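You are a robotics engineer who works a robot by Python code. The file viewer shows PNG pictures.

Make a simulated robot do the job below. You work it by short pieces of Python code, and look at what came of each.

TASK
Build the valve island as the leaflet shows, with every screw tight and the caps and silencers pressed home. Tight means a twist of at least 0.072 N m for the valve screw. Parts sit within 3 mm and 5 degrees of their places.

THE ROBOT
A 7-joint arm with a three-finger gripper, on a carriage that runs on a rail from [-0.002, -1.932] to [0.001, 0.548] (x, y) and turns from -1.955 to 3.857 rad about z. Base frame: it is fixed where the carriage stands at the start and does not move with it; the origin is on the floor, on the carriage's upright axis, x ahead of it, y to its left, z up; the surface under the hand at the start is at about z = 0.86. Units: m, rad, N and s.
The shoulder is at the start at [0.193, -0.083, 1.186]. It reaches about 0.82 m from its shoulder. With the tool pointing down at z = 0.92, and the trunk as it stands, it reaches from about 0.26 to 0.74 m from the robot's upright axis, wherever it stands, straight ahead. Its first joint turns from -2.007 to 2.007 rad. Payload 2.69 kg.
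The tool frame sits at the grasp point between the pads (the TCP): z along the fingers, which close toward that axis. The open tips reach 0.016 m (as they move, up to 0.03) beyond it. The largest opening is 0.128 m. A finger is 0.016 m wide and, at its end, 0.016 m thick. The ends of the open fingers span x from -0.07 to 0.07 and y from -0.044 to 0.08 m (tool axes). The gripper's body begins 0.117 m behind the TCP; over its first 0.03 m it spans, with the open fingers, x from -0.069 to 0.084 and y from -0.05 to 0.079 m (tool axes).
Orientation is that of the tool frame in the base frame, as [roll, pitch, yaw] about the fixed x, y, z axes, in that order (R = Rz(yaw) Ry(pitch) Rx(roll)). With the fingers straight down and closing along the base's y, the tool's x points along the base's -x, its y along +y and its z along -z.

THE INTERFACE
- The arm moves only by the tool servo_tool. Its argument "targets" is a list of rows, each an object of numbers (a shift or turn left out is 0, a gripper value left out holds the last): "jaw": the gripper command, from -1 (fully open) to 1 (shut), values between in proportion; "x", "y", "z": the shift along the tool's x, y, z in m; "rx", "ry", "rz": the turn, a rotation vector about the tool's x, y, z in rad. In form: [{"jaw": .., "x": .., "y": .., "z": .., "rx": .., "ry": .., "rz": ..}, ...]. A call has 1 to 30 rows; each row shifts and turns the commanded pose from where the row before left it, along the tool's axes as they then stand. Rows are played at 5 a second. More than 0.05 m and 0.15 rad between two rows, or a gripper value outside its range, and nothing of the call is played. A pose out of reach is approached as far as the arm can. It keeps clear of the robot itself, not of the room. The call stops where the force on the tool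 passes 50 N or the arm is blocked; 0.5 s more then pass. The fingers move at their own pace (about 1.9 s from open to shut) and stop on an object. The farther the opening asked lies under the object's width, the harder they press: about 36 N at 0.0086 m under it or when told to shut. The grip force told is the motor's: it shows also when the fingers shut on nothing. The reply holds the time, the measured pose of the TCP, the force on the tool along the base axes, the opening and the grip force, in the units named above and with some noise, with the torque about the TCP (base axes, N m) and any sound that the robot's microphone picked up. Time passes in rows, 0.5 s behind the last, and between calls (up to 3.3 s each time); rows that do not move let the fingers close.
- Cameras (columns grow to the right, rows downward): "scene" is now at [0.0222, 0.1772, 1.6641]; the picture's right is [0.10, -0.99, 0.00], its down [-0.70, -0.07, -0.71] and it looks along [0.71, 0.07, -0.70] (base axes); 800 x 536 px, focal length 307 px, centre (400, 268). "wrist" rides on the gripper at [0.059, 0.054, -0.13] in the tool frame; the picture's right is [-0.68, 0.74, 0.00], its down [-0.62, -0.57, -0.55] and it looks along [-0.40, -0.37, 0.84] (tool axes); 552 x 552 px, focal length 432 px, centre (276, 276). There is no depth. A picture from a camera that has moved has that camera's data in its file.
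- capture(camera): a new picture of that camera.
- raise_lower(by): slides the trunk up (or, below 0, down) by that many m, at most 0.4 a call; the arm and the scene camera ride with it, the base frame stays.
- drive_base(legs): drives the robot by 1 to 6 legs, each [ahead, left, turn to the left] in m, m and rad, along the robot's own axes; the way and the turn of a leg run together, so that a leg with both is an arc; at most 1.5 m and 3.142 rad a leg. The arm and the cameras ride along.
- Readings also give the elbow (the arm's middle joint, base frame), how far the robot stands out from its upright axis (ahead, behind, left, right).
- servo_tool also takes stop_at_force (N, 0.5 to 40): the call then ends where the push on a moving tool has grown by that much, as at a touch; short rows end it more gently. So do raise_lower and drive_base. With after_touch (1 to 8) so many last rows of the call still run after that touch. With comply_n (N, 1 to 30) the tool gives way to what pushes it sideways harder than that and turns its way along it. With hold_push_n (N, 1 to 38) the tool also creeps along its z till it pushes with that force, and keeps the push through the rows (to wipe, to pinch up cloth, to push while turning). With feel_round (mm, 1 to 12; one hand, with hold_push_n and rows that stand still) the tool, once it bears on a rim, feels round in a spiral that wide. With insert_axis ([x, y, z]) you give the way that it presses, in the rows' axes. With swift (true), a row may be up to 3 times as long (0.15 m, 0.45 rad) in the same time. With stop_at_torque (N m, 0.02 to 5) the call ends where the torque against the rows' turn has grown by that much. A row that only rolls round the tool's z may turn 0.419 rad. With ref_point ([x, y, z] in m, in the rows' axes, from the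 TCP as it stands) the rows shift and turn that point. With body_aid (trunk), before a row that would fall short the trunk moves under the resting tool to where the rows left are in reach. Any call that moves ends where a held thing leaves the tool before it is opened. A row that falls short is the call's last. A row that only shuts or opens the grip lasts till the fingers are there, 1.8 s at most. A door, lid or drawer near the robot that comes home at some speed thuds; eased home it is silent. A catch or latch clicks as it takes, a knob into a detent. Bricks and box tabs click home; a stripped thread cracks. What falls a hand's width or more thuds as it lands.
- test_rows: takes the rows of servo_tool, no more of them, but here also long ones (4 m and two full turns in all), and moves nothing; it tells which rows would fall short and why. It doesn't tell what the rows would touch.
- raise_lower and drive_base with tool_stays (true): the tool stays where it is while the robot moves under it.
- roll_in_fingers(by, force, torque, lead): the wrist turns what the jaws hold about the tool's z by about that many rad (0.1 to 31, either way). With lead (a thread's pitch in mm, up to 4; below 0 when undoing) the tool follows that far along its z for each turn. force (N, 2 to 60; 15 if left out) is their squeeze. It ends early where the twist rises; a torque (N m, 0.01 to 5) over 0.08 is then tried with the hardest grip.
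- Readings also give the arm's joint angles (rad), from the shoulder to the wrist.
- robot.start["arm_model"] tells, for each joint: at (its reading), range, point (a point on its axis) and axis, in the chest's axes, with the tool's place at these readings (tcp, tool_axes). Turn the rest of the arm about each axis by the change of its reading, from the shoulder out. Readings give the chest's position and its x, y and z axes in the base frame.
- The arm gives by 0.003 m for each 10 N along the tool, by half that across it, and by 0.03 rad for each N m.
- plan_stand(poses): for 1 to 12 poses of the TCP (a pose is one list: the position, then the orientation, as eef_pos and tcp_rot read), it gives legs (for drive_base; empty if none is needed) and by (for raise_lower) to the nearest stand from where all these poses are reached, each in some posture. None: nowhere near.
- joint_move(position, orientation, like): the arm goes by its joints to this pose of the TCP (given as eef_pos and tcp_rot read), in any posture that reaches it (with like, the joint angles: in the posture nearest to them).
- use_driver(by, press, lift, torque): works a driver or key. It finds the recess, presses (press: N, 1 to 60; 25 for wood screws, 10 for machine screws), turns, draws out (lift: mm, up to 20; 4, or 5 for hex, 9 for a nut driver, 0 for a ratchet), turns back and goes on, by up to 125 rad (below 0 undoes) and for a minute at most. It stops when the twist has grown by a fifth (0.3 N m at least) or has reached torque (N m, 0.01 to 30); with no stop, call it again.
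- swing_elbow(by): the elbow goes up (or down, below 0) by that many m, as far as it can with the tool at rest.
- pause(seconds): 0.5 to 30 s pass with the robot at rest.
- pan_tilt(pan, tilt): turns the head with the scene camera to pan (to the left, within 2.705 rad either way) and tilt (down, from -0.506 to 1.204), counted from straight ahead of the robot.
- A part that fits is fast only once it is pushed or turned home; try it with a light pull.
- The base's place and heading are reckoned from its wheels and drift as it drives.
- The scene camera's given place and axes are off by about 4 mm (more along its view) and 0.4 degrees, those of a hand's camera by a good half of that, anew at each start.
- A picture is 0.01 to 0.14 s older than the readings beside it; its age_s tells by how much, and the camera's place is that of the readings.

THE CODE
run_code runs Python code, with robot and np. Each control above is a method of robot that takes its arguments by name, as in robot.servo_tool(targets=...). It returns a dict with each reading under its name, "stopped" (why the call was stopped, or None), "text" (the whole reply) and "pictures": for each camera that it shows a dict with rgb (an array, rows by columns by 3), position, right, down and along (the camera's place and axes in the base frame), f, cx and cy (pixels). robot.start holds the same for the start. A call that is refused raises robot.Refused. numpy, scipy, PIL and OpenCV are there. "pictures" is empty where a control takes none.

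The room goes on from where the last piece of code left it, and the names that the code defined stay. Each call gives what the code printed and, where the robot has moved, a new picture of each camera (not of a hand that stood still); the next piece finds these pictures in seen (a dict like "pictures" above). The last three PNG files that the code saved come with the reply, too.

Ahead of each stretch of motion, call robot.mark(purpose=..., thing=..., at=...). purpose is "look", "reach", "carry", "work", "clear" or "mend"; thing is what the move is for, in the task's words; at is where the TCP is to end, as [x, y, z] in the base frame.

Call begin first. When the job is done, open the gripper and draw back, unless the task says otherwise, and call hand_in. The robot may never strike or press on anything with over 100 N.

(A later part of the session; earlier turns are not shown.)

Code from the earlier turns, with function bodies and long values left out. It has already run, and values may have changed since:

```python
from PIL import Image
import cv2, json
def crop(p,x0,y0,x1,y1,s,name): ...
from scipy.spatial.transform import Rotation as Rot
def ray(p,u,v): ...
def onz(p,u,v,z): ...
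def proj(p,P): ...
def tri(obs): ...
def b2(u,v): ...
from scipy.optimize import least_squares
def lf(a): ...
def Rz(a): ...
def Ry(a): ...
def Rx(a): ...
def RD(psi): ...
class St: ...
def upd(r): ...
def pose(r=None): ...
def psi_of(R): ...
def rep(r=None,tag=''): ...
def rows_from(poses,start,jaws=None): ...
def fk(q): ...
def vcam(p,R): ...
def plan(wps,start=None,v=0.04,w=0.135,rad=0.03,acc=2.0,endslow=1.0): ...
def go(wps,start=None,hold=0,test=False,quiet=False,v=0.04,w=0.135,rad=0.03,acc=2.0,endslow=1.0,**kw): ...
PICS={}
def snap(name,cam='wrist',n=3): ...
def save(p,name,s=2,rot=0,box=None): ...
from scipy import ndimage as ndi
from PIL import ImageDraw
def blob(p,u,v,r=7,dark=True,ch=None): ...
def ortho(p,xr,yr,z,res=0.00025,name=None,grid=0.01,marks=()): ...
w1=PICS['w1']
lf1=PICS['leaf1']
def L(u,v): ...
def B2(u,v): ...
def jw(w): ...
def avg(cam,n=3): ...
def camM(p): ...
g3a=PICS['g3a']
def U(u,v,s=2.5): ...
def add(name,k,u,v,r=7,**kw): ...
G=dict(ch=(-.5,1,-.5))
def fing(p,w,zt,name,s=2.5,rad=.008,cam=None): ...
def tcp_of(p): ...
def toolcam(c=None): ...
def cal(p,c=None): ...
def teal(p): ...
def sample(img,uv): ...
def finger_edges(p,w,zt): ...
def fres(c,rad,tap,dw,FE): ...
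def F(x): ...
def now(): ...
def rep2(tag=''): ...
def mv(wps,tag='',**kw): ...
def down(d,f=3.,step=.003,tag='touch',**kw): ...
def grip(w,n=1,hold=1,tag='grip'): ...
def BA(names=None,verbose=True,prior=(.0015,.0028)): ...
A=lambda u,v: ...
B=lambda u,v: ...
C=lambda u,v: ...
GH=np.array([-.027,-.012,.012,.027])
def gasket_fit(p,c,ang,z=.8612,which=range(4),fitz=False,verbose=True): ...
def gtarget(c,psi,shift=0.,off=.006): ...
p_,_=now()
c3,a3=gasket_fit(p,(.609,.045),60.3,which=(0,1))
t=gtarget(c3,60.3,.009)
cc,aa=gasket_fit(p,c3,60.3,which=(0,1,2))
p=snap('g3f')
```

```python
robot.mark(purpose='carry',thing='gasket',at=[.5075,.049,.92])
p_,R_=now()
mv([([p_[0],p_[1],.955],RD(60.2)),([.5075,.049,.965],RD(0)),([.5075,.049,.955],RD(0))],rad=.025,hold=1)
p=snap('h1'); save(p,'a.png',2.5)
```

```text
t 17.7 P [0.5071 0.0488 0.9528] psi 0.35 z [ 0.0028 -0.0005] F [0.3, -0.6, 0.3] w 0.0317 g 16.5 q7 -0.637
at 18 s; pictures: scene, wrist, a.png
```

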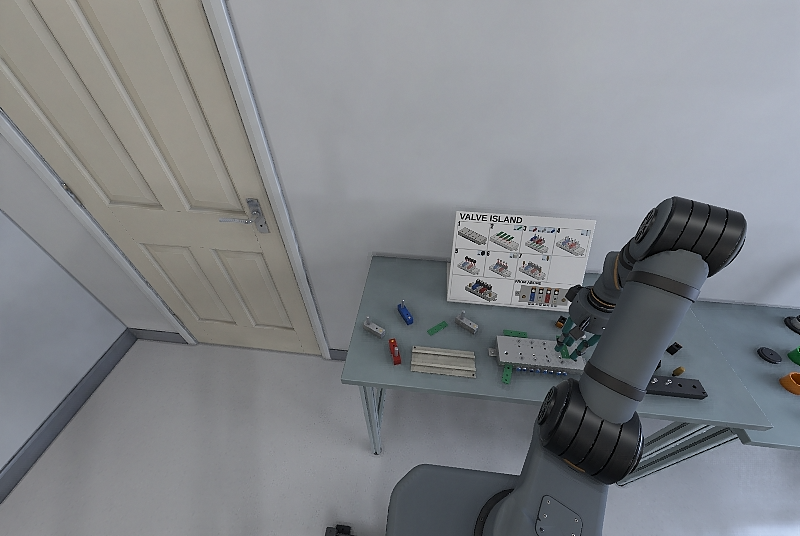

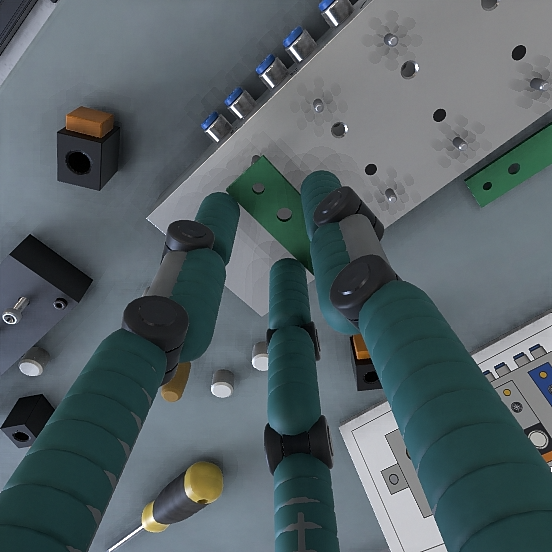

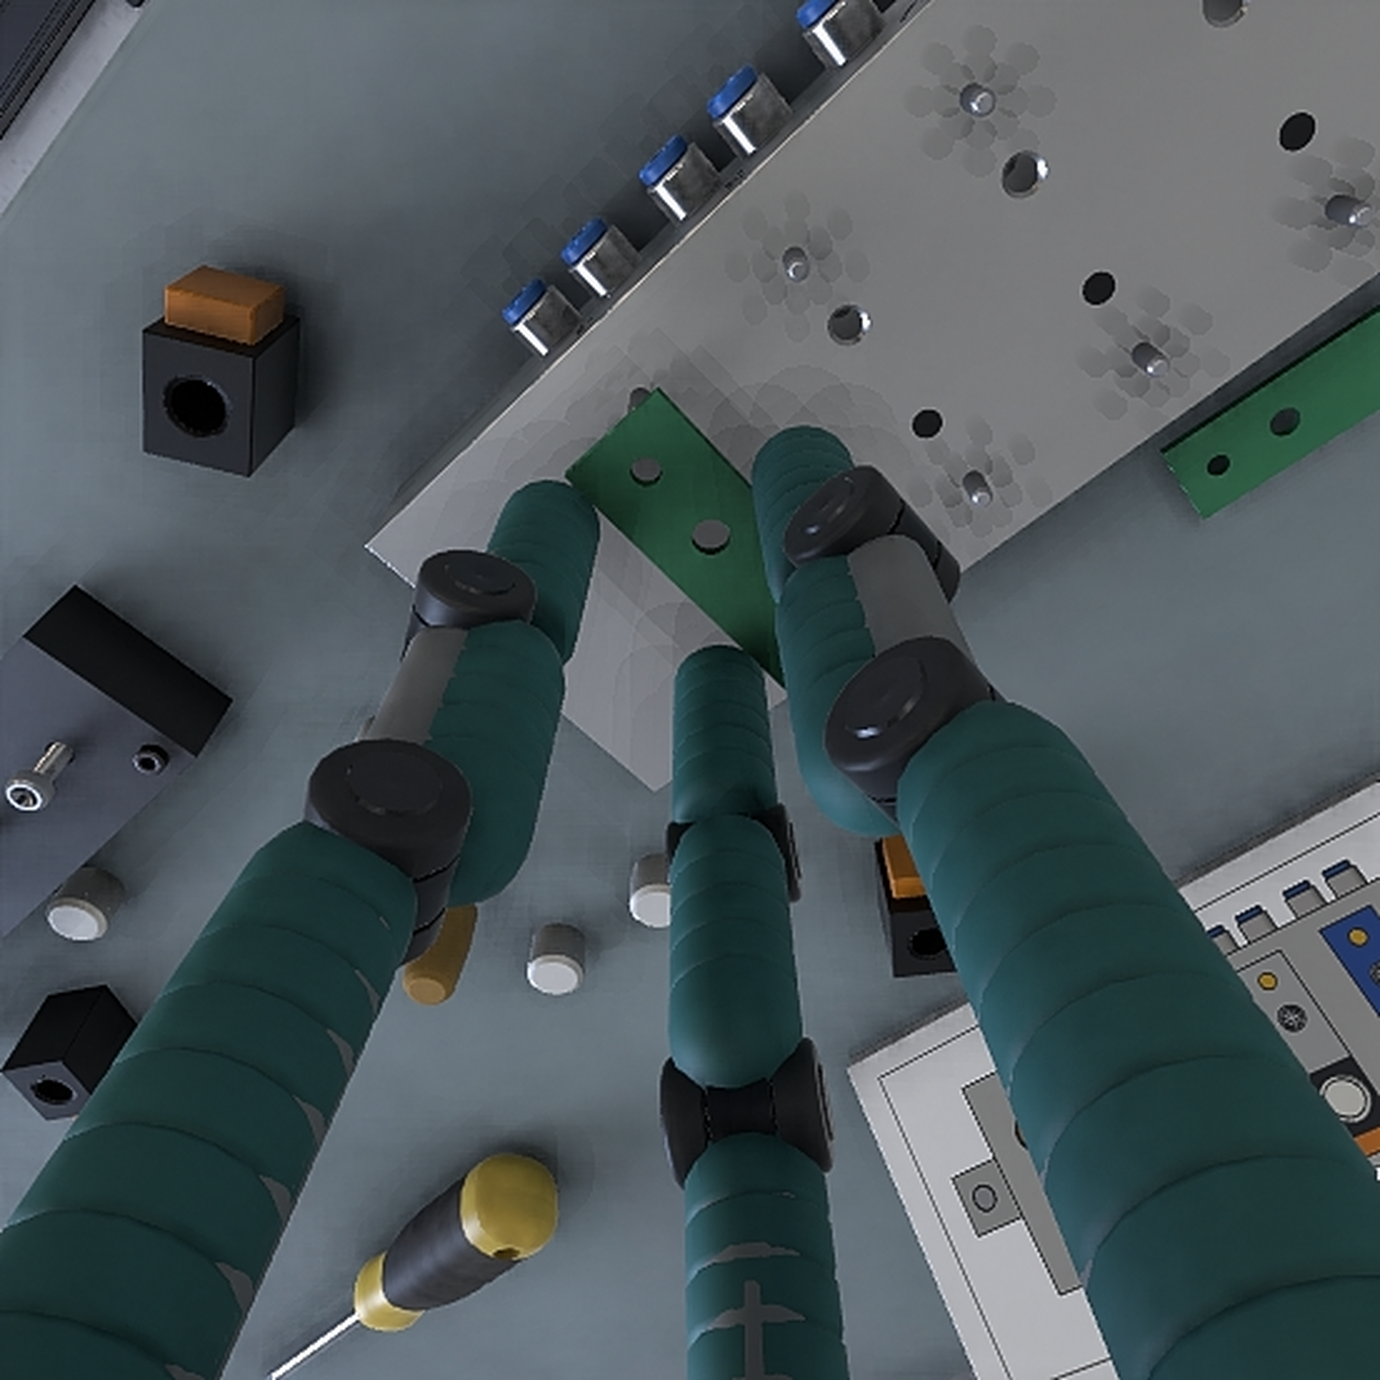

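```python
def seg(a,b,n=None,trim=.001):
    a=np.array(a,float);b=np.array(b,float);L=np.linalg.norm(b-a);n=n or max(int(L/.002),3);t=(b-a)/L
    s=np.linspace(trim,L-trim,n); return np.hstack([a+s[:,None]*t,np.tile(t,(n,1))])
def circ(c,r,n=24,a0=0,a1=360):
    t=np.radians(np.linspace(a0,a1,n,endpoint=(a1-a0<360))); z=np.zeros(n)
    return np.stack([c[0]+r*np.cos(t),c[1]+r*np.sin(t),c[2]+z,-np.sin(t),np.cos(t),z],1)
def rect(x0,x1,y0,y1,z,**k): return np.vstack([seg((x0,y0,z),(x1,y0,z),**k),seg((x1,y0,z),(x1,y1,z),**k),seg((x1,y1,z),(x0,y1,z),**k),seg((x0,y1,z),(x0,y0,z),**k)])
def fmask(p,grow=2):
    w=p['w']; k=toolcam(np.zeros(6)); m=np.zeros((552,552),np.uint8); zt=.03 if w<.06 else .03-.014*((w-.03)/.098)**2
    for a in(90,210,330):
        e=np.array([np.cos(np.radians(a)),np.sin(np.radians(a))]); r0=w/2+.008
        def disc(r,z,rad,off=0):
            t=np.linspace(0,2*np.pi,24); return proj(k,np.stack([r*e[0]+rad*np.cos(t),r*e[1]+rad*np.sin(t),np.full(24,z)],1))
        for A,B in [((r0,zt,.008),(r0,zt-.036,.0085)),((r0+.004,zt-.030,.012),(r0+.005,zt-.05,.0125)),((r0+.003,zt-.04,.011),(r0+.005,zt-.085,.014))]:
            cv2.fillConvexPoly(m,cv2.convexHull(np.vstack([disc(*A),disc(*B)]).astype(np.int32)),1)
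    a=p['rgb'].astype(float)+4; T=((np.minimum(a[...,1],a[...,2])-a[...,0])/a.mean(2)>.42)&(np.abs(a[...,1]-a[...,2])<.2*a[...,1])
    T=ndi.binary_opening(T,iterations=2)
    return ndi.binary_dilation((m>0)|T,iterations=grow)
def find_edges(p,cam,E,rng,mask=None,minG=3.):
    A=p.setdefault('_f',p['rgb'].astype(float)); u0=proj(cam,E[:,:3]); t=proj(cam,E[:,:3]+E[:,3:6]*1e-4)-u0; t/=np.linalg.norm(t,axis=1)[:,None]; n=np.stack([-t[:,1],t[:,0]],1)
    ss=np.arange(-rng-1.5,rng+1.51,.25); uv=u0[:,None]+ss[None,:,None]*n[:,None]
    pr=np.mean([np.stack([sample(A[...,c],uv+o*t[:,None]) for c in range(3)],-1) for o in(-.7,0,.7)],0)
    g=np.linalg.norm(ndi.gaussian_filter1d(pr,2.,axis=1,order=1),axis=2)*4/np.sqrt(3)
    wgt=np.exp(-.5*(ss/(rng*1.0))**2)*(np.abs(ss)<=rng); j=np.argmax(g*wgt,1); I=np.arange(len(E))
    for _ in range(3): j=np.clip(j+(g[I,np.minimum(j+1,len(ss)-1)]>g[I,j]).astype(int)-(g[I,j-1]>g[I,j]).astype(int),1,len(ss)-2)
    a,b,c=g[I,j-1],g[I,j],g[I,j+1]; s=ss[j]+.25*np.clip(.5*(a-c)/(a-2*b+c-1e-9),-1,1)
    q=u0+s[:,None]*n; ok=(b>minG)&(np.abs(s)<=rng+.5)&(u0.min(1)>3)&(u0.max(1)<max(p['rgb'].shape)-3)
    if mask is not None: ok&=(sample(mask.astype(float),u0)<.01)&(sample(mask.astype(float),q)<.01)
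    return q,n,ok
def xf(E,x):
    R=Rot.from_rotvec([x[4],x[5],0]).as_matrix()@Rot.from_rotvec([0,0,x[3]]).as_matrix()
    return np.hstack([E[:,:3]@R.T+x[:3],E[:,3:6]@R.T])
def fit(views,model,x0,free,rngs=(6,3,2,1.5),prior=None,name=None,box=None,s=4,verbose=True,minG=3.):
    """views: list of (pic,cam,mask); model(x,cam)->E in the world; x0 parameters"""
    x=np.array(x0,float); free=list(free); x00=x.copy()
    for rng in rngs:
        D=[find_edges(p,cam,model(x,cam),rng,m,minG) for p,cam,m in views]
        def F(y):
            xx=x.copy(); xx[free]=y
            o=[((proj(cam,model(xx,cam)[:,:3])-q)*n).sum(1)[ok] for (p,cam,m),(q,n,ok) in zip(views,D)]
            if prior: o.append(np.array([.3*(xx[i]-x00[i])/sd for i,sd in prior.items()]))
            return np.concatenate(o)
        so=least_squares(F,x[free],loss='cauchy',f_scale=max(rng/5,.35),x_scale=.001,diff_step=None); x[free]=so.x
    res=so.fun; 
    if verbose:
        try: sd=np.sqrt(np.diag(np.linalg.inv(so.jac.T@so.jac)))*.4*1000
        except Exception: sd=None
        print('fit',np.round(x*1000,2),'sd',np.round(sd,2) if sd is not None else None,'n',len(res),'med %.2f'%np.median(np.abs(res)))
    if name:
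        ims=[]
        for (p,cam,m),(q,n,ok) in zip(views,D):
            u=proj(cam,model(x,cam)[:,:3]); b=box or (int(max(u[:,0].min()-15,0)),int(max(u[:,1].min()-15,0)),int(min(u[:,0].max()+15,552)),int(min(u[:,1].max()+15,552)))
            sc=min(s,1300/max(b[2]-b[0],b[3]-b[1])); I=Image.fromarray((255*(p['rgb'][b[1]:b[3],b[0]:b[2]]/255.)**.75).astype(np.uint8)).resize((int((b[2]-b[0])*sc),int((b[3]-b[1])*sc)),Image.LANCZOS); Dr=ImageDraw.Draw(I)
            for uu,o in zip((u-b[:2])*sc,ok): Dr.ellipse([uu[0]-1,uu[1]-1,uu[0]+1,uu[1]+1],fill=(255,0,0) if o else (255,255,0))
            ims.append(I)
        W=Image.new('RGB',(sum(i.width for i in ims),max(i.height for i in ims))); o=0
        for i in ims: W.paste(i,(o,0)); o+=i.width
        W.save(name)
    return x
SY=np.array([.054,.018,-.018,-.054])
def man_full(x,cam=None):
    hx,hy,rp,xp,pit,xs,ys,rs=x[6:14]
    E=[rect(-hx,hx,-hy,hy,0,n=40)]+[circ((xp,y*pit/.036,0),rp) for y in SY]+[circ((xs,s*ys,0),rs) for s in(-1,1)]
    return xf(np.vstack(E),x)
h1=PICS['h1']
x0=[.5160,.109,.887,0,0,0,.0425,.113,.0028,.012,.036,-.016,.094,.0045]
for k in['w1','h1','g3d']:
    p=PICS[k]; x=fit([(p,p,fmask(p))],man_full,x0,[0,1,3,6,7,8,9,10,11,12,13] if k=='w1' else [0,1,2,3],name=k+'.png'); 
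    if k=='w1': x0=x
```

```text
fit [515.54 108.45 887.    -2.8    0.     0.    42.42 116.23   2.66  12.24  36.34 -15.35  95.06   4.52] sd [0.06 0.05 0.73 0.06 0.09 0.04 0.08 0.05 0.16 0.15 0.1 ] n 222 med 0.06
fit [516.94 107.16 886.73  -3.1    0.     0.    42.42 116.23   2.66  12.24  36.34 -15.35  95.06   4.52] sd [0.04 0.04 0.1  0.63] n 123 med 0.13
fit [514.24 108.26 888.38  -4.85   0.     0.    42.42 116.23   2.66  12.24  36.34 -15.35  95.06   4.52] sd [0.05 0.05 0.17 0.69] n 72 med 0.16
at 18 s; pictures: w1.png, h1.png, g3d.png
```

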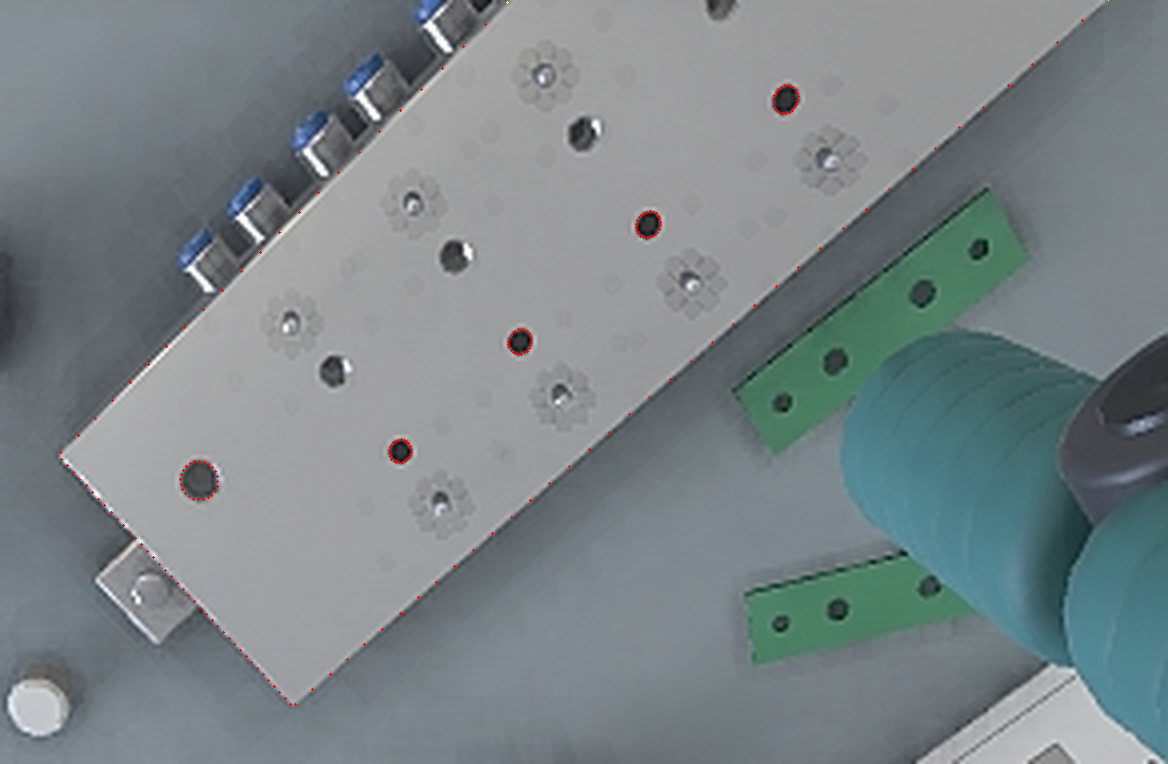

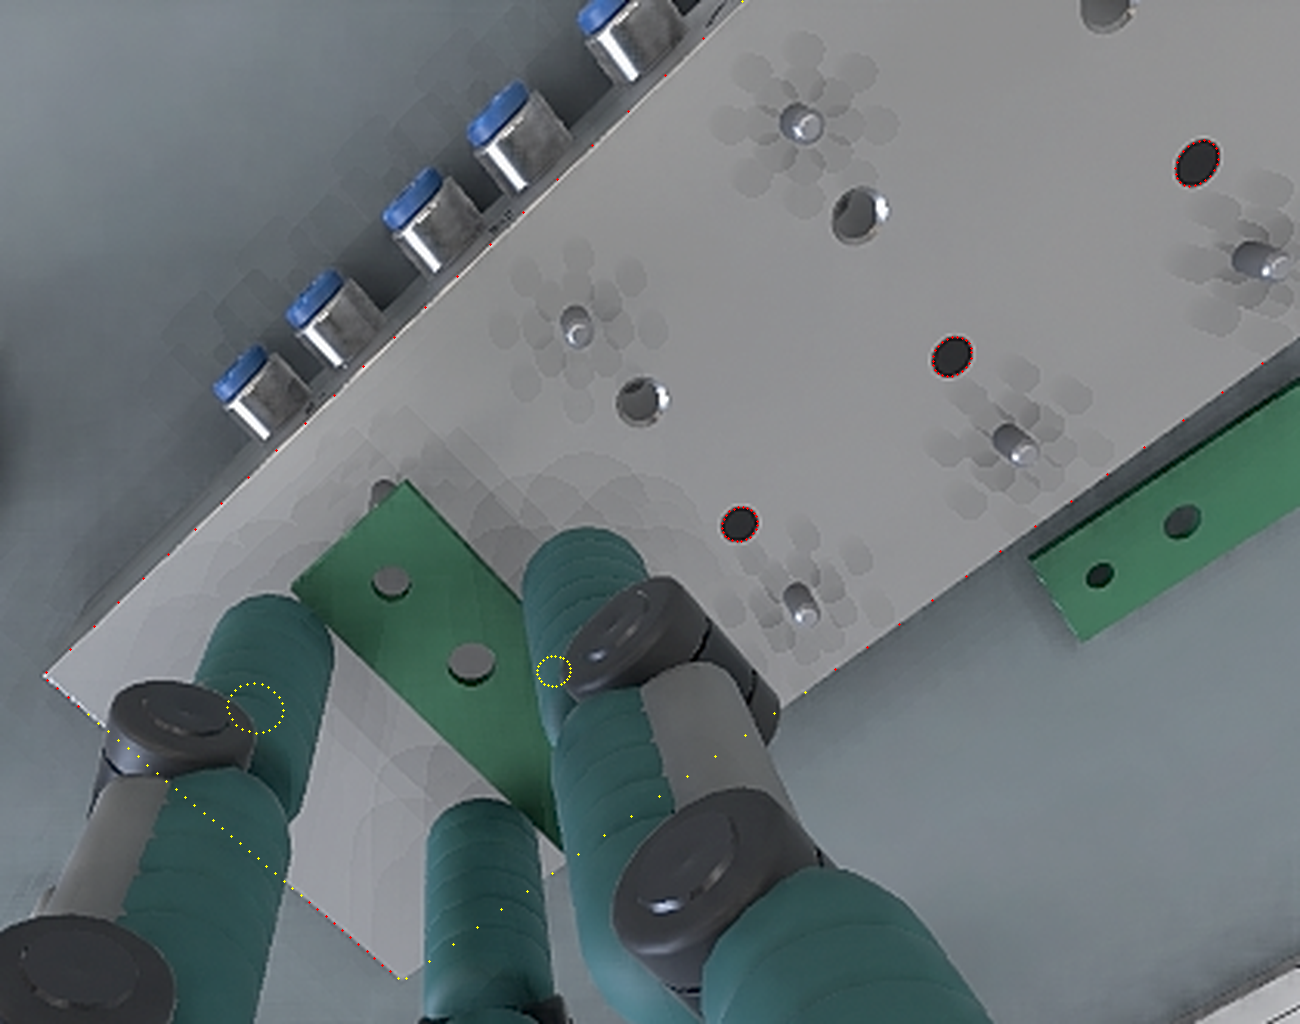

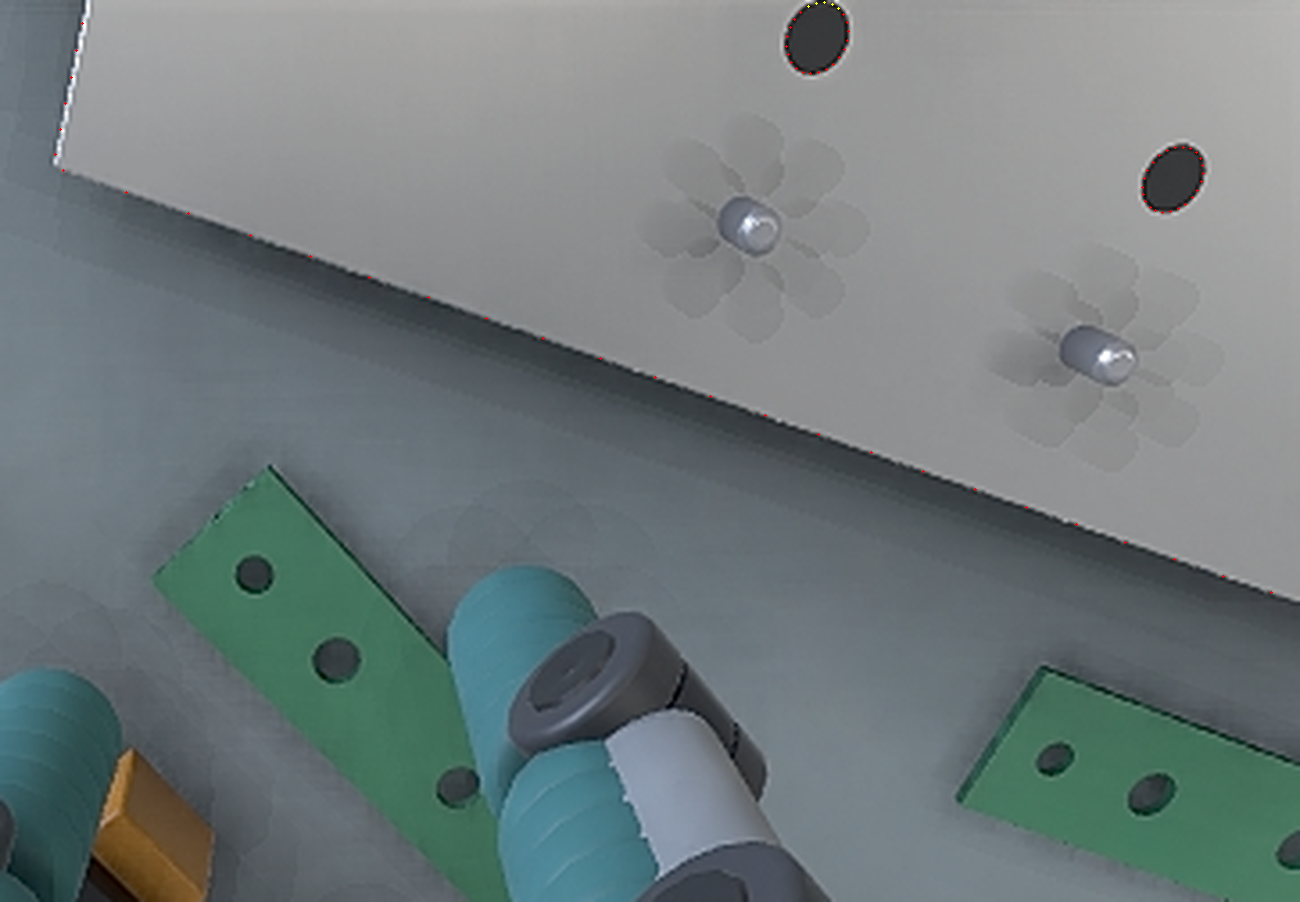

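```python
TC=toolcam(np.zeros(6))
def gas_model(x,cam=None):
    hx,hy,r1,r2,x2=x[6:11]
    E=[rect(-hx,hx,-hy,hy,0)]+[circ((s*.027,0,0),r1) for s in(-1,1)]+[circ((s*x2,0,0),r2) for s in(-1,1)]
    return xf(np.vstack(E),x)
def green(p):
    a=p['rgb'].astype(float); g=np.clip(128+300*(a[...,1]-(a[...,0]+a[...,2])/2)/(a.mean(2)+10),0,255); q=dict(p); q.pop('_f',None); q['rgb']=np.repeat(g[...,None],3,2).astype(np.uint8); return q
for k in['g3a','g3b','g3c']:
    p=PICS[k]; x=fit([(p,p,fmask(p))],gas_model,[.5895,.156,.861,np.radians(87.7),0,0,.035,.01,.0024,.003,.012],[0,1,2,3,6,7,8,9,10],name='a.png',s=6)
    t,R=tcp_of(p); print(k,'top under tcp',t[2]-x[2])
GD=list(x[6:])
for k in['g3f','h1']:
    p=PICS[k]; xg=fit([(p,TC,fmask(p))],gas_model,[-.009,.006,.0292,0,0,0]+GD,[0,1,2,3],name='b.png',s=8)
    xg=fit([(p,TC,fmask(p))],gas_model,[-.009,.006,.0292,0,0,0]+GD,[0,1,3])
MD=[.042,.115,.00263,.012,.036,-.0152,.094,.0045]
def pins_model(x,cam):
    xp,h,r,rt=x[14:18]; out=[]
    for y in SY:
        for s in(-1,1):
            c=xf(np.array([[s*xp,y,0,0,0,1.]]),x)[0,:3]; d=c[:2]-cam['position'][:2]; az=np.degrees(np.arctan2(d[1],d[0])); n=np.array([-d[1],d[0],0])/np.linalg.norm(d)
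            out+=[circ(c,r,9,az+110,az+250),circ(c+[0,0,h],rt,12)]+[seg(c+sg*r*n,c+sg*r*n+[0,0,h-.001],5,.0003) for sg in(-1,1)]
    return np.vstack(out)
for k in['g3d','g3f','h1']:
    p=PICS[k]; xm=fit([(p,p,fmask(p))],man_full,[.5155,.108,.889,-.003,0,0]+MD,[0,1,2,3],rngs=(8,4,2,1.5))
    xp=fit([(p,p,fmask(p))],pins_model,list(xm)+[.027,.008,.002,.0011],[14,15,16,17],rngs=(2,1.5,1.5),name='c.png',s=6)
```

```text
Traceback (most recent call last):
  File "code18", line 10, in <module>
    p=PICS[k]; x=fit([(p,p,fmask(p))],gas_model,[.5895,.156,.861,np.radians(87.7),0,0,.035,.01,.0024,.003,.012],[0,1,2,3,6,7,8,9,10],name='a.png',s=6)
                 ~~~^^^^^^^^^^^^^^^^^^^^^^^^^^^^^^^^^^^^^^^^^^^^^^^^^^^^^^^^^^^^^^^^^^^^^^^^^^^^^^^^^^^^^^^^^^^^^^^^^^^^^^^^^^^^^^^^^^^^^^^^^^^^^^^^^^
  File "code17", line 44, in fit
    so=least_squares(F,x[free],loss='cauchy',f_scale=max(rng/5,.35),x_scale=.001,diff_step=None); x[free]=so.x
  File "code17", line 41, in F
    o=[((proj(cam,model(xx,cam)[:,:3])-q)*n).sum(1)[ok] for (p,cam,m),(q,n,ok) in zip(views,D)]
         ~~~~~~~~~~~~~~~~~~~~~~~~~~~~~^~
ValueError: operands could not be broadcast together with shapes (184,2) (186,2)
at 18 s; pictures: none, as the robot has not moved
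```

```python
def rect2(hx,hy,z,nx,ny): return np.vstack([seg((-hx,-hy,z),(hx,-hy,z),nx),seg((hx,-hy,z),(hx,hy,z),ny),seg((hx,hy,z),(-hx,hy,z),nx),seg((-hx,hy,z),(-hx,-hy,z),ny)])
def gas_model(x,cam=None):
    hx,hy,r1,r2,x2=x[6:11]
    E=[rect2(hx,hy,0,34,10)]+[circ((s*.027,0,0),r1) for s in(-1,1)]+[circ((s*x2,0,0),r2) for s in(-1,1)]
    return xf(np.vstack(E),x)
for k in['g3a','g3b','g3c']:
    p=PICS[k]; x=fit([(green(p),p,fmask(p))],gas_model,[.5895,.156,.861,np.radians(87.7),0,0,.035,.01,.0024,.003,.012],[0,1,2,3,6,7,8,9,10],name='a.png',s=6)
    t,R=tcp_of(p); print(k,'top under tcp',t[2]-x[2])
GD=list(x[6:])
for k in['g3f','h1']:
    p=PICS[k]; xg=fit([(green(p),TC,fmask(p))],gas_model,[-.009,.006,.0292,0,0,0]+GD,[0,1,2,3])
    xg=fit([(p,TC,fmask(p))],gas_model,[-.009,.006,.0292,0,0,0]+GD,[0,1,2,3],name='b.png',s=8)
    xg=fit([(green(p),TC,fmask(p))],gas_model,[-.009,.006,.0292,0,0,0]+GD,[0,1,3])
MD=[.042,.115,.00263,.012,.036,-.0152,.094,.0045]
def pins_model(x,cam):
    xp,h,r,rt=x[14:18]; out=[]
    for y in SY:
        for s in(-1,1):
            c=xf(np.array([[s*xp,y,0,0,0,1.]]),x)[0,:3]; d=c[:2]-cam['position'][:2]; az=np.degrees(np.arctan2(d[1],d[0])); n=np.array([-d[1],d[0],0])/np.linalg.norm(d)
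            out+=[circ(c,r,9,az+110,az+250),circ(c+[0,0,h],rt,12)]+[seg(c+sg*r*n,c+sg*r*n+[0,0,h-.001],5,.0003) for sg in(-1,1)]
    return np.vstack(out)
for k in['g3d','g3f','h1']:
    p=PICS[k]; xm=fit([(p,p,fmask(p))],man_full,[.5155,.108,.889,-.003,0,0]+MD,[0,1,2,3],rngs=(8,4,2,1.5))
    xp=fit([(p,p,fmask(p))],pins_model,list(xm)+[.027,.008,.002,.0011],[14,15,16,17],rngs=(2,1.5,1.5),name='c.png',s=6)
```

```text
fit [ 589.7   155.7   861.47 1530.73    0.      0.     35.24   10.14    1.74    2.48   12.03] sd [0.04 0.13 0.48 1.06 0.09 0.04 0.04 0.03 0.06] n 184 med 0.15
g3a top under tcp 0.08898103472905794
fit [ 590.07  155.42  861.88 1530.05    0.      0.     35.33   10.12    1.89    2.6    12.01] sd [0.03 0.11 0.31 0.87 0.07 0.03 0.03 0.03 0.05] n 184 med 0.16
g3b top under tcp 0.03420645071545392
fit [ 589.3   155.68  862.49 1531.38    0.      0.     35.31   10.13    1.92    2.6    12.02] sd [0.03 0.11 0.31 0.9  0.08 0.03 0.03 0.03 0.05] n 184 med 0.19
g3c top under tcp 0.02859130483679939
fit [-9.84  6.55 27.05  9.06  0.    0.   35.31 10.13  1.92  2.6  12.02] sd [0.17 0.21 0.59 4.31] n 81 med 0.31
fit [-10.35   5.69  29.74   0.2    0.     0.    35.31  10.13   1.92   2.6   12.02] sd [0.14 0.21 0.53 3.79] n 80 med 0.27
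fit [-10.43   5.87  29.2    9.54   0.     0.    35.31  10.13   1.92   2.6   12.02] sd [0.06 0.09 5.59] n 81 med 0.46
fit [-10.11   6.3   28.51   5.63   0.     0.    35.31  10.13   1.92   2.6   12.02] sd [0.17 0.23 0.61 3.83] n 81 med 0.21
fit [-10.01   6.3   28.23   9.49   0.     0.    35.31  10.13   1.92   2.6   12.02] sd [0.19 0.26 0.69 3.88] n 81 med 0.25
fit [-10.29   6.03  29.2    8.41   0.     0.    35.31  10.13   1.92   2.6   12.02] sd [0.05 0.07 3.34] n 81 med 0.24
fit [514.44 107.25 890.13  -4.98   0.     0.    42.   115.     2.63  12.    36.   -15.2   94.     4.5 ] sd [0.05 0.05 0.13 0.71] n 71 med 0.18
fit [514.44 107.25 890.13  -4.98   0.     0.    42.   115.     2.63  12.    36.   -15.2   94.     4.5   27.09   8.36   1.99   1.27] sd [0.02 0.2  0.02 0.04] n 62 med 0.12
fit [515.09 107.06 890.4   -3.5    0.     0.    42.   115.     2.63  12.    36.   -15.2   94.     4.5 ] sd [0.06 0.05 0.12 0.8 ] n 51 med 0.14
fit [515.09 107.06 890.4   -3.5    0.     0.    42.   115.     2.63  12.    36.   -15.2   94.     4.5   27.1    8.54   1.99   1.28] sd [0.02 0.1  0.02 0.04] n 62 med 0.14
fit [516.28 107.09 888.73  -3.44   0.     0.    42.   115.     2.63  12.    36.   -15.2   94.     4.5 ] sd [0.04 0.04 0.1  0.63] n 123 med 0.16
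fit [516.28 107.09 888.73  -3.44   0.     0.    42.   115.     2.63  12.    36.   -15.2   94.     4.5   27.03   8.51   1.92   1.26] sd [0.03 0.11 0.02 0.03] n 172 med 0.16
at 18 s; pictures: a.png, b.png, c.png
```

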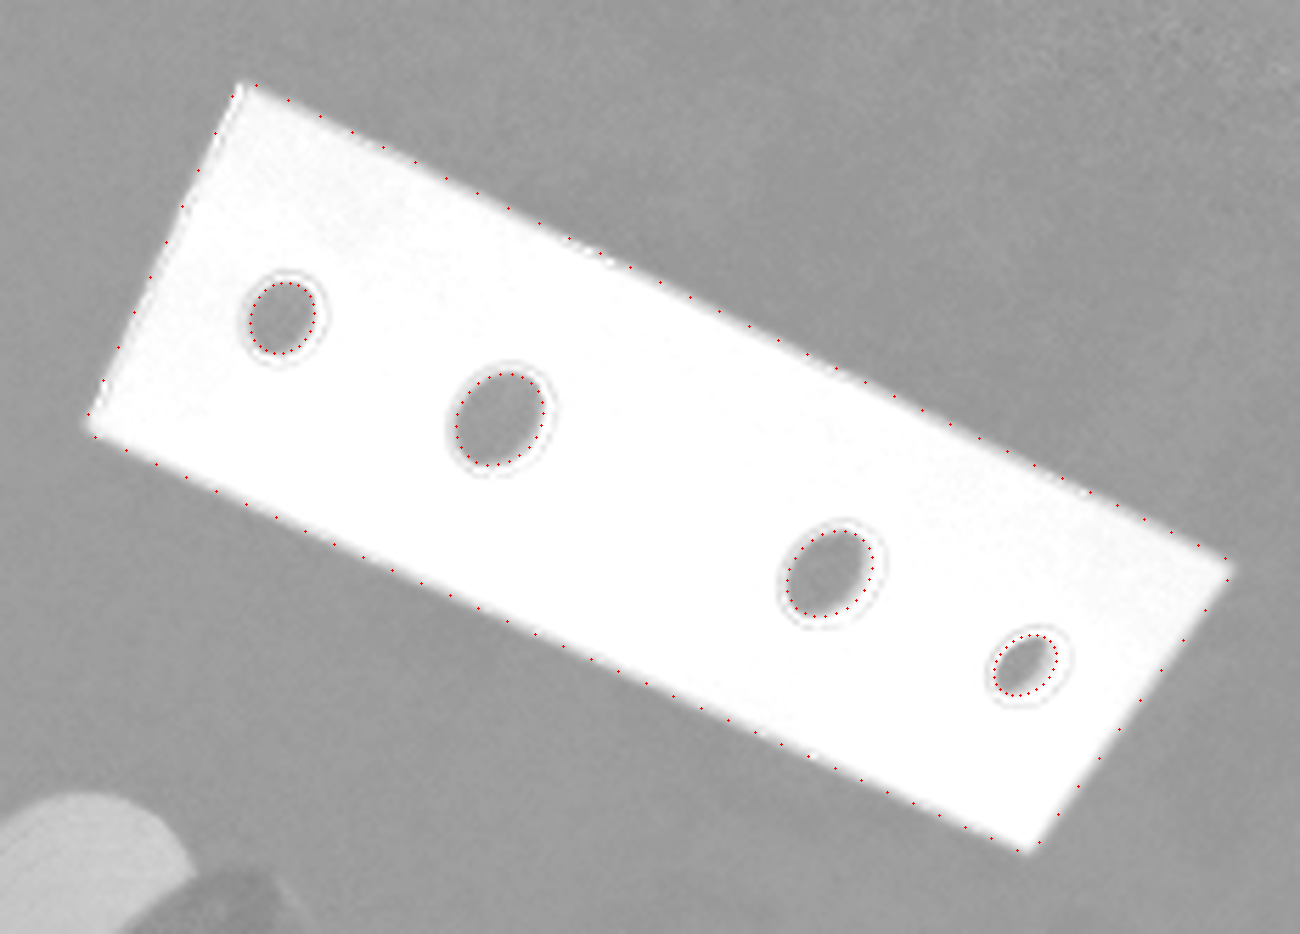

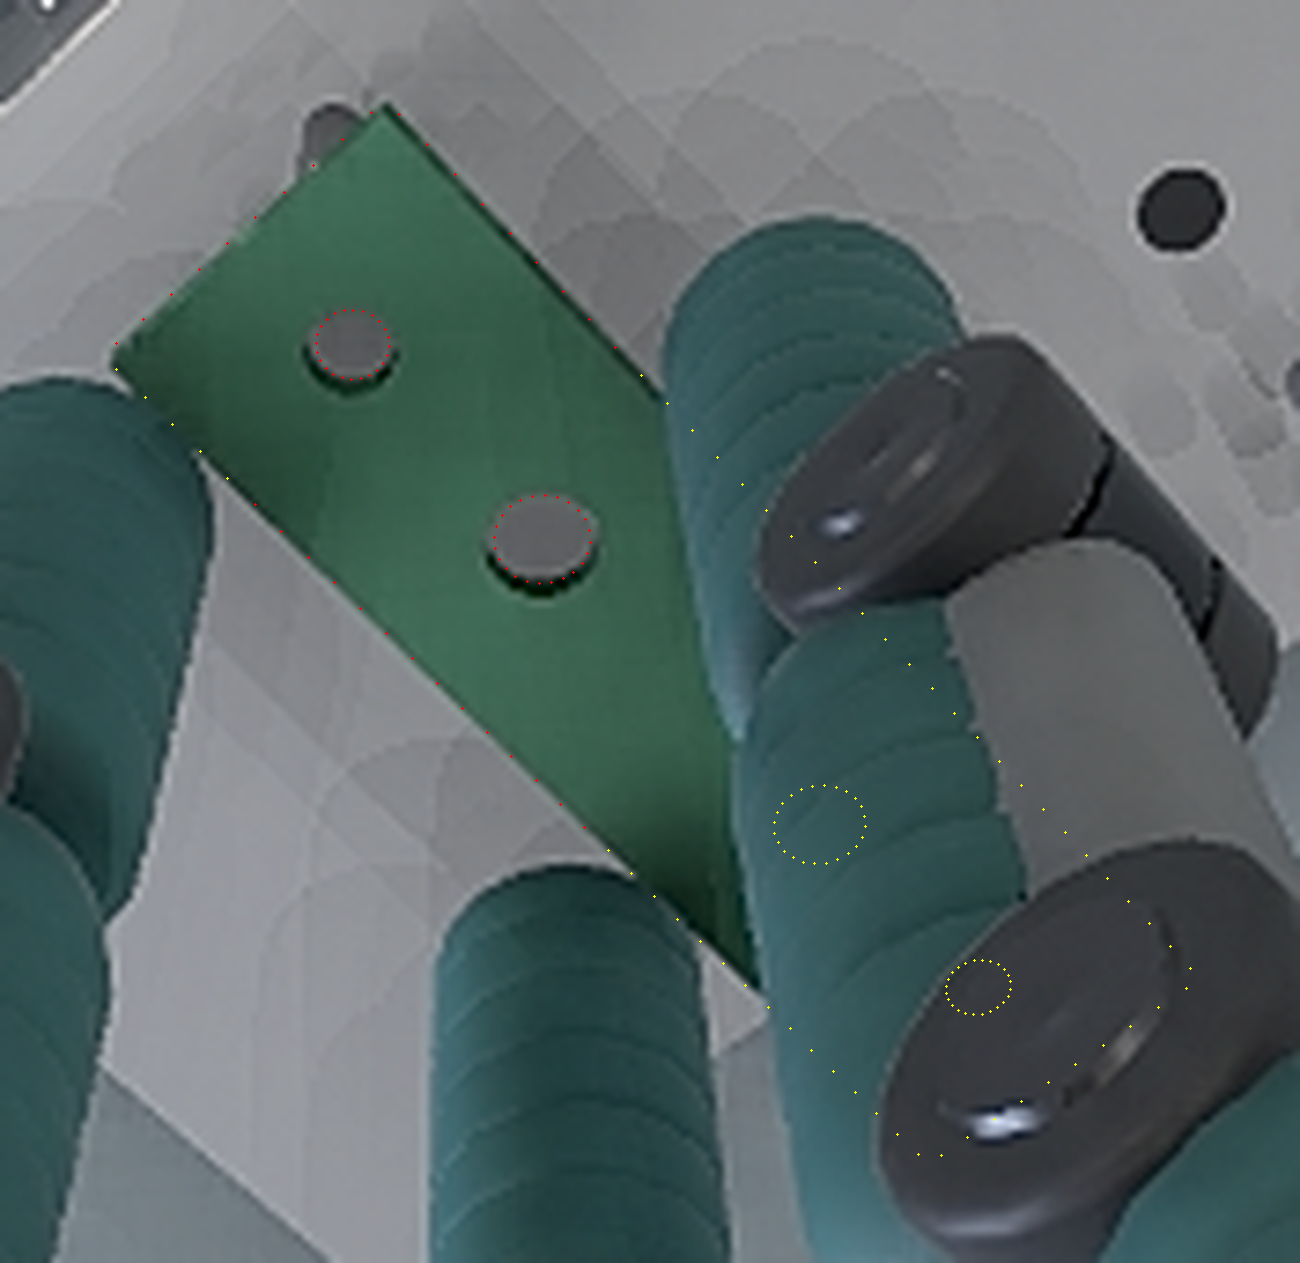

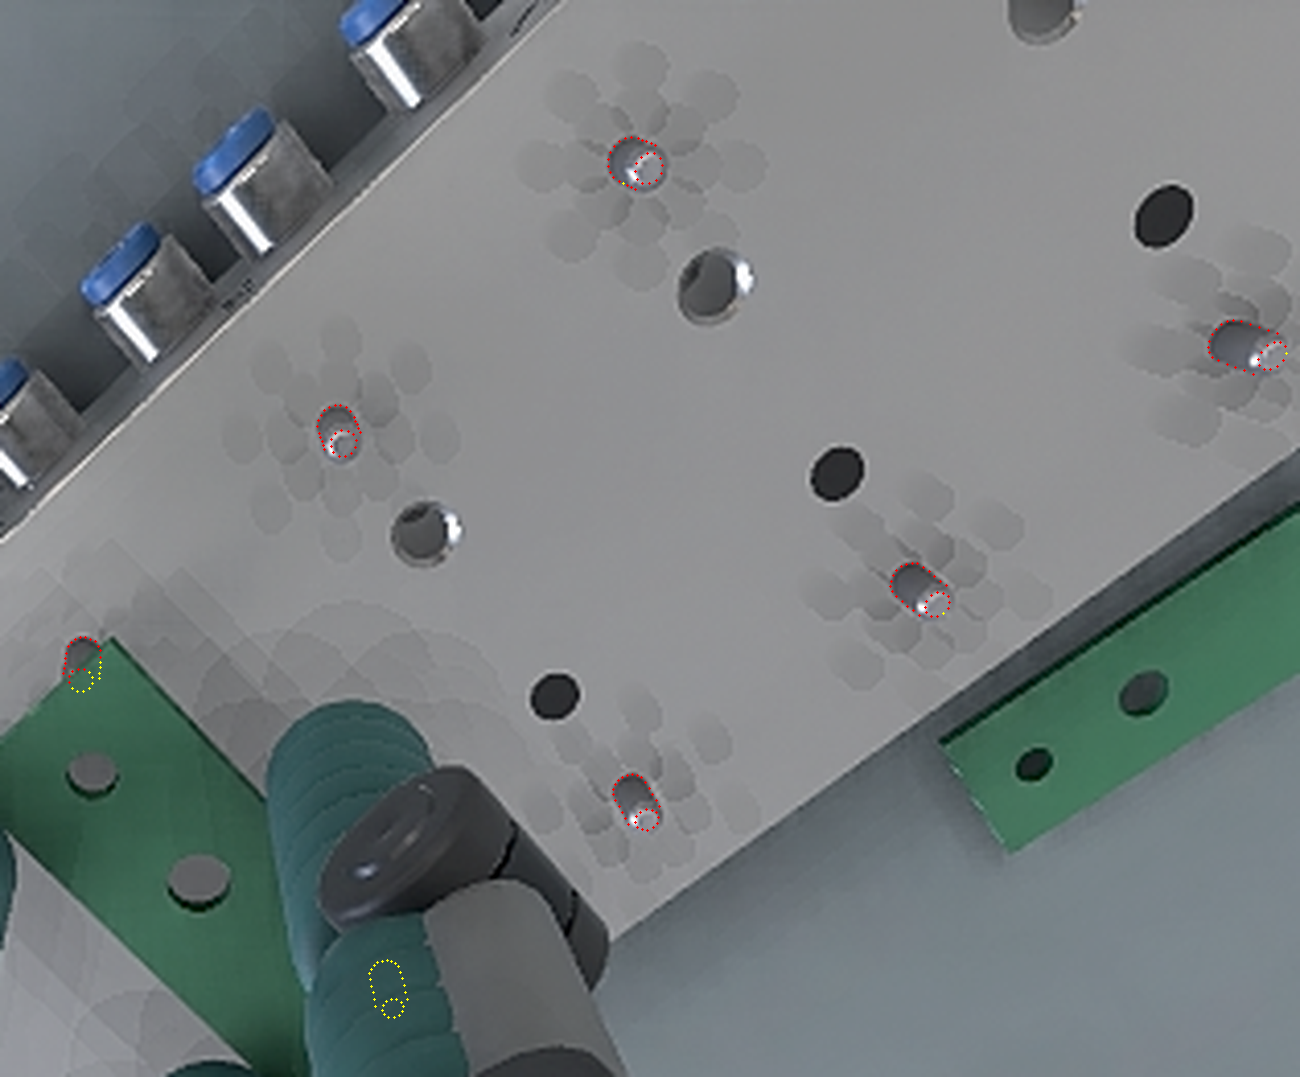

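```python
MAN=np.array([.5160,.1071,.8890,-.0035,0,0]+MD+[.027,.0085,.00197,.00126])
def man_model(x,cam):
    return np.vstack([man_full(x),pins_model(x,cam)])
def man_fit(p,extra=None,model=None,name=None,free=(0,1,2,3),rngs=(7,4,2,1.5)):
    m=fmask(p); a=p['rgb'].astype(float)+4
    m=m|ndi.binary_dilation(ndi.binary_opening((a[...,1]-(a[...,0]+a[...,2])/2)/a.mean(2)>.2),iterations=2)
    if extra is not None: m=m|extra
    return fit([(p,p,m)],model or man_model,MAN,free,rngs=rngs,prior={3:.003},name=name)[:6]
def place_pose(xm,local,hand,dz,yaw_local=0.):
    """TCP pose that puts the held point hand=(x,y,z,yaw in tool) over manifold point local=(x,y), dz above its top"""
    P=xf(np.array([[local[0],local[1],dz,0,0,1.]]),xm)[0,:3]
    R=RD(np.degrees(xm[3]+hand[3])+yaw_local); return P-R@np.array(hand[:3]),R
hand=[-.01015,.00625,.0286,.005]
xm=man_fit(h1); P,R=place_pose(xm,(0,SY[3]),hand,.0085+.001+.003); print(P,psi_of(R))
mv([(P,R)],hold=2,endslow=1.5)
p=snap('h2'); xm=man_fit(p,name='a.png'); P,R=place_pose(xm,(0,SY[3]),hand,.0085+.001+.003); t,Rn=tcp_of(p); print('err mm',(P-t)*1000,psi_of(R)-psi_of(Rn))
save(p,'b.png',8,0,(200,130,340,280))
```

```text
fit [516.29 107.08 888.79  -3.38   0.     0.    42.   115.     2.63  12.    36.   -15.2   94.     4.5   27.     8.5    1.97   1.26] sd [0.03 0.02 0.08 0.42] n 282 med 0.17
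[0.506  0.0468 0.9299] 0.09272567365322813
 t 18.8 P [0.5052 0.0481 0.9297] psi -0.17 z [ 0.0029 -0.0009] F [-0.9, -0.1, 0.3] w 0.0317 g 15.8 q7 -0.613 
fit [516.17 107.17 888.95  -4.43   0.     0.    42.   115.     2.63  12.    36.   -15.2   94.     4.5   27.     8.5    1.97   1.26] sd [0.03 0.02 0.08 0.49] n 225 med 0.16
err mm [ 0.5709 -1.1883  0.3288] 0.20580167452679357
at 19 s; pictures: scene, wrist, a.png, b.png
```

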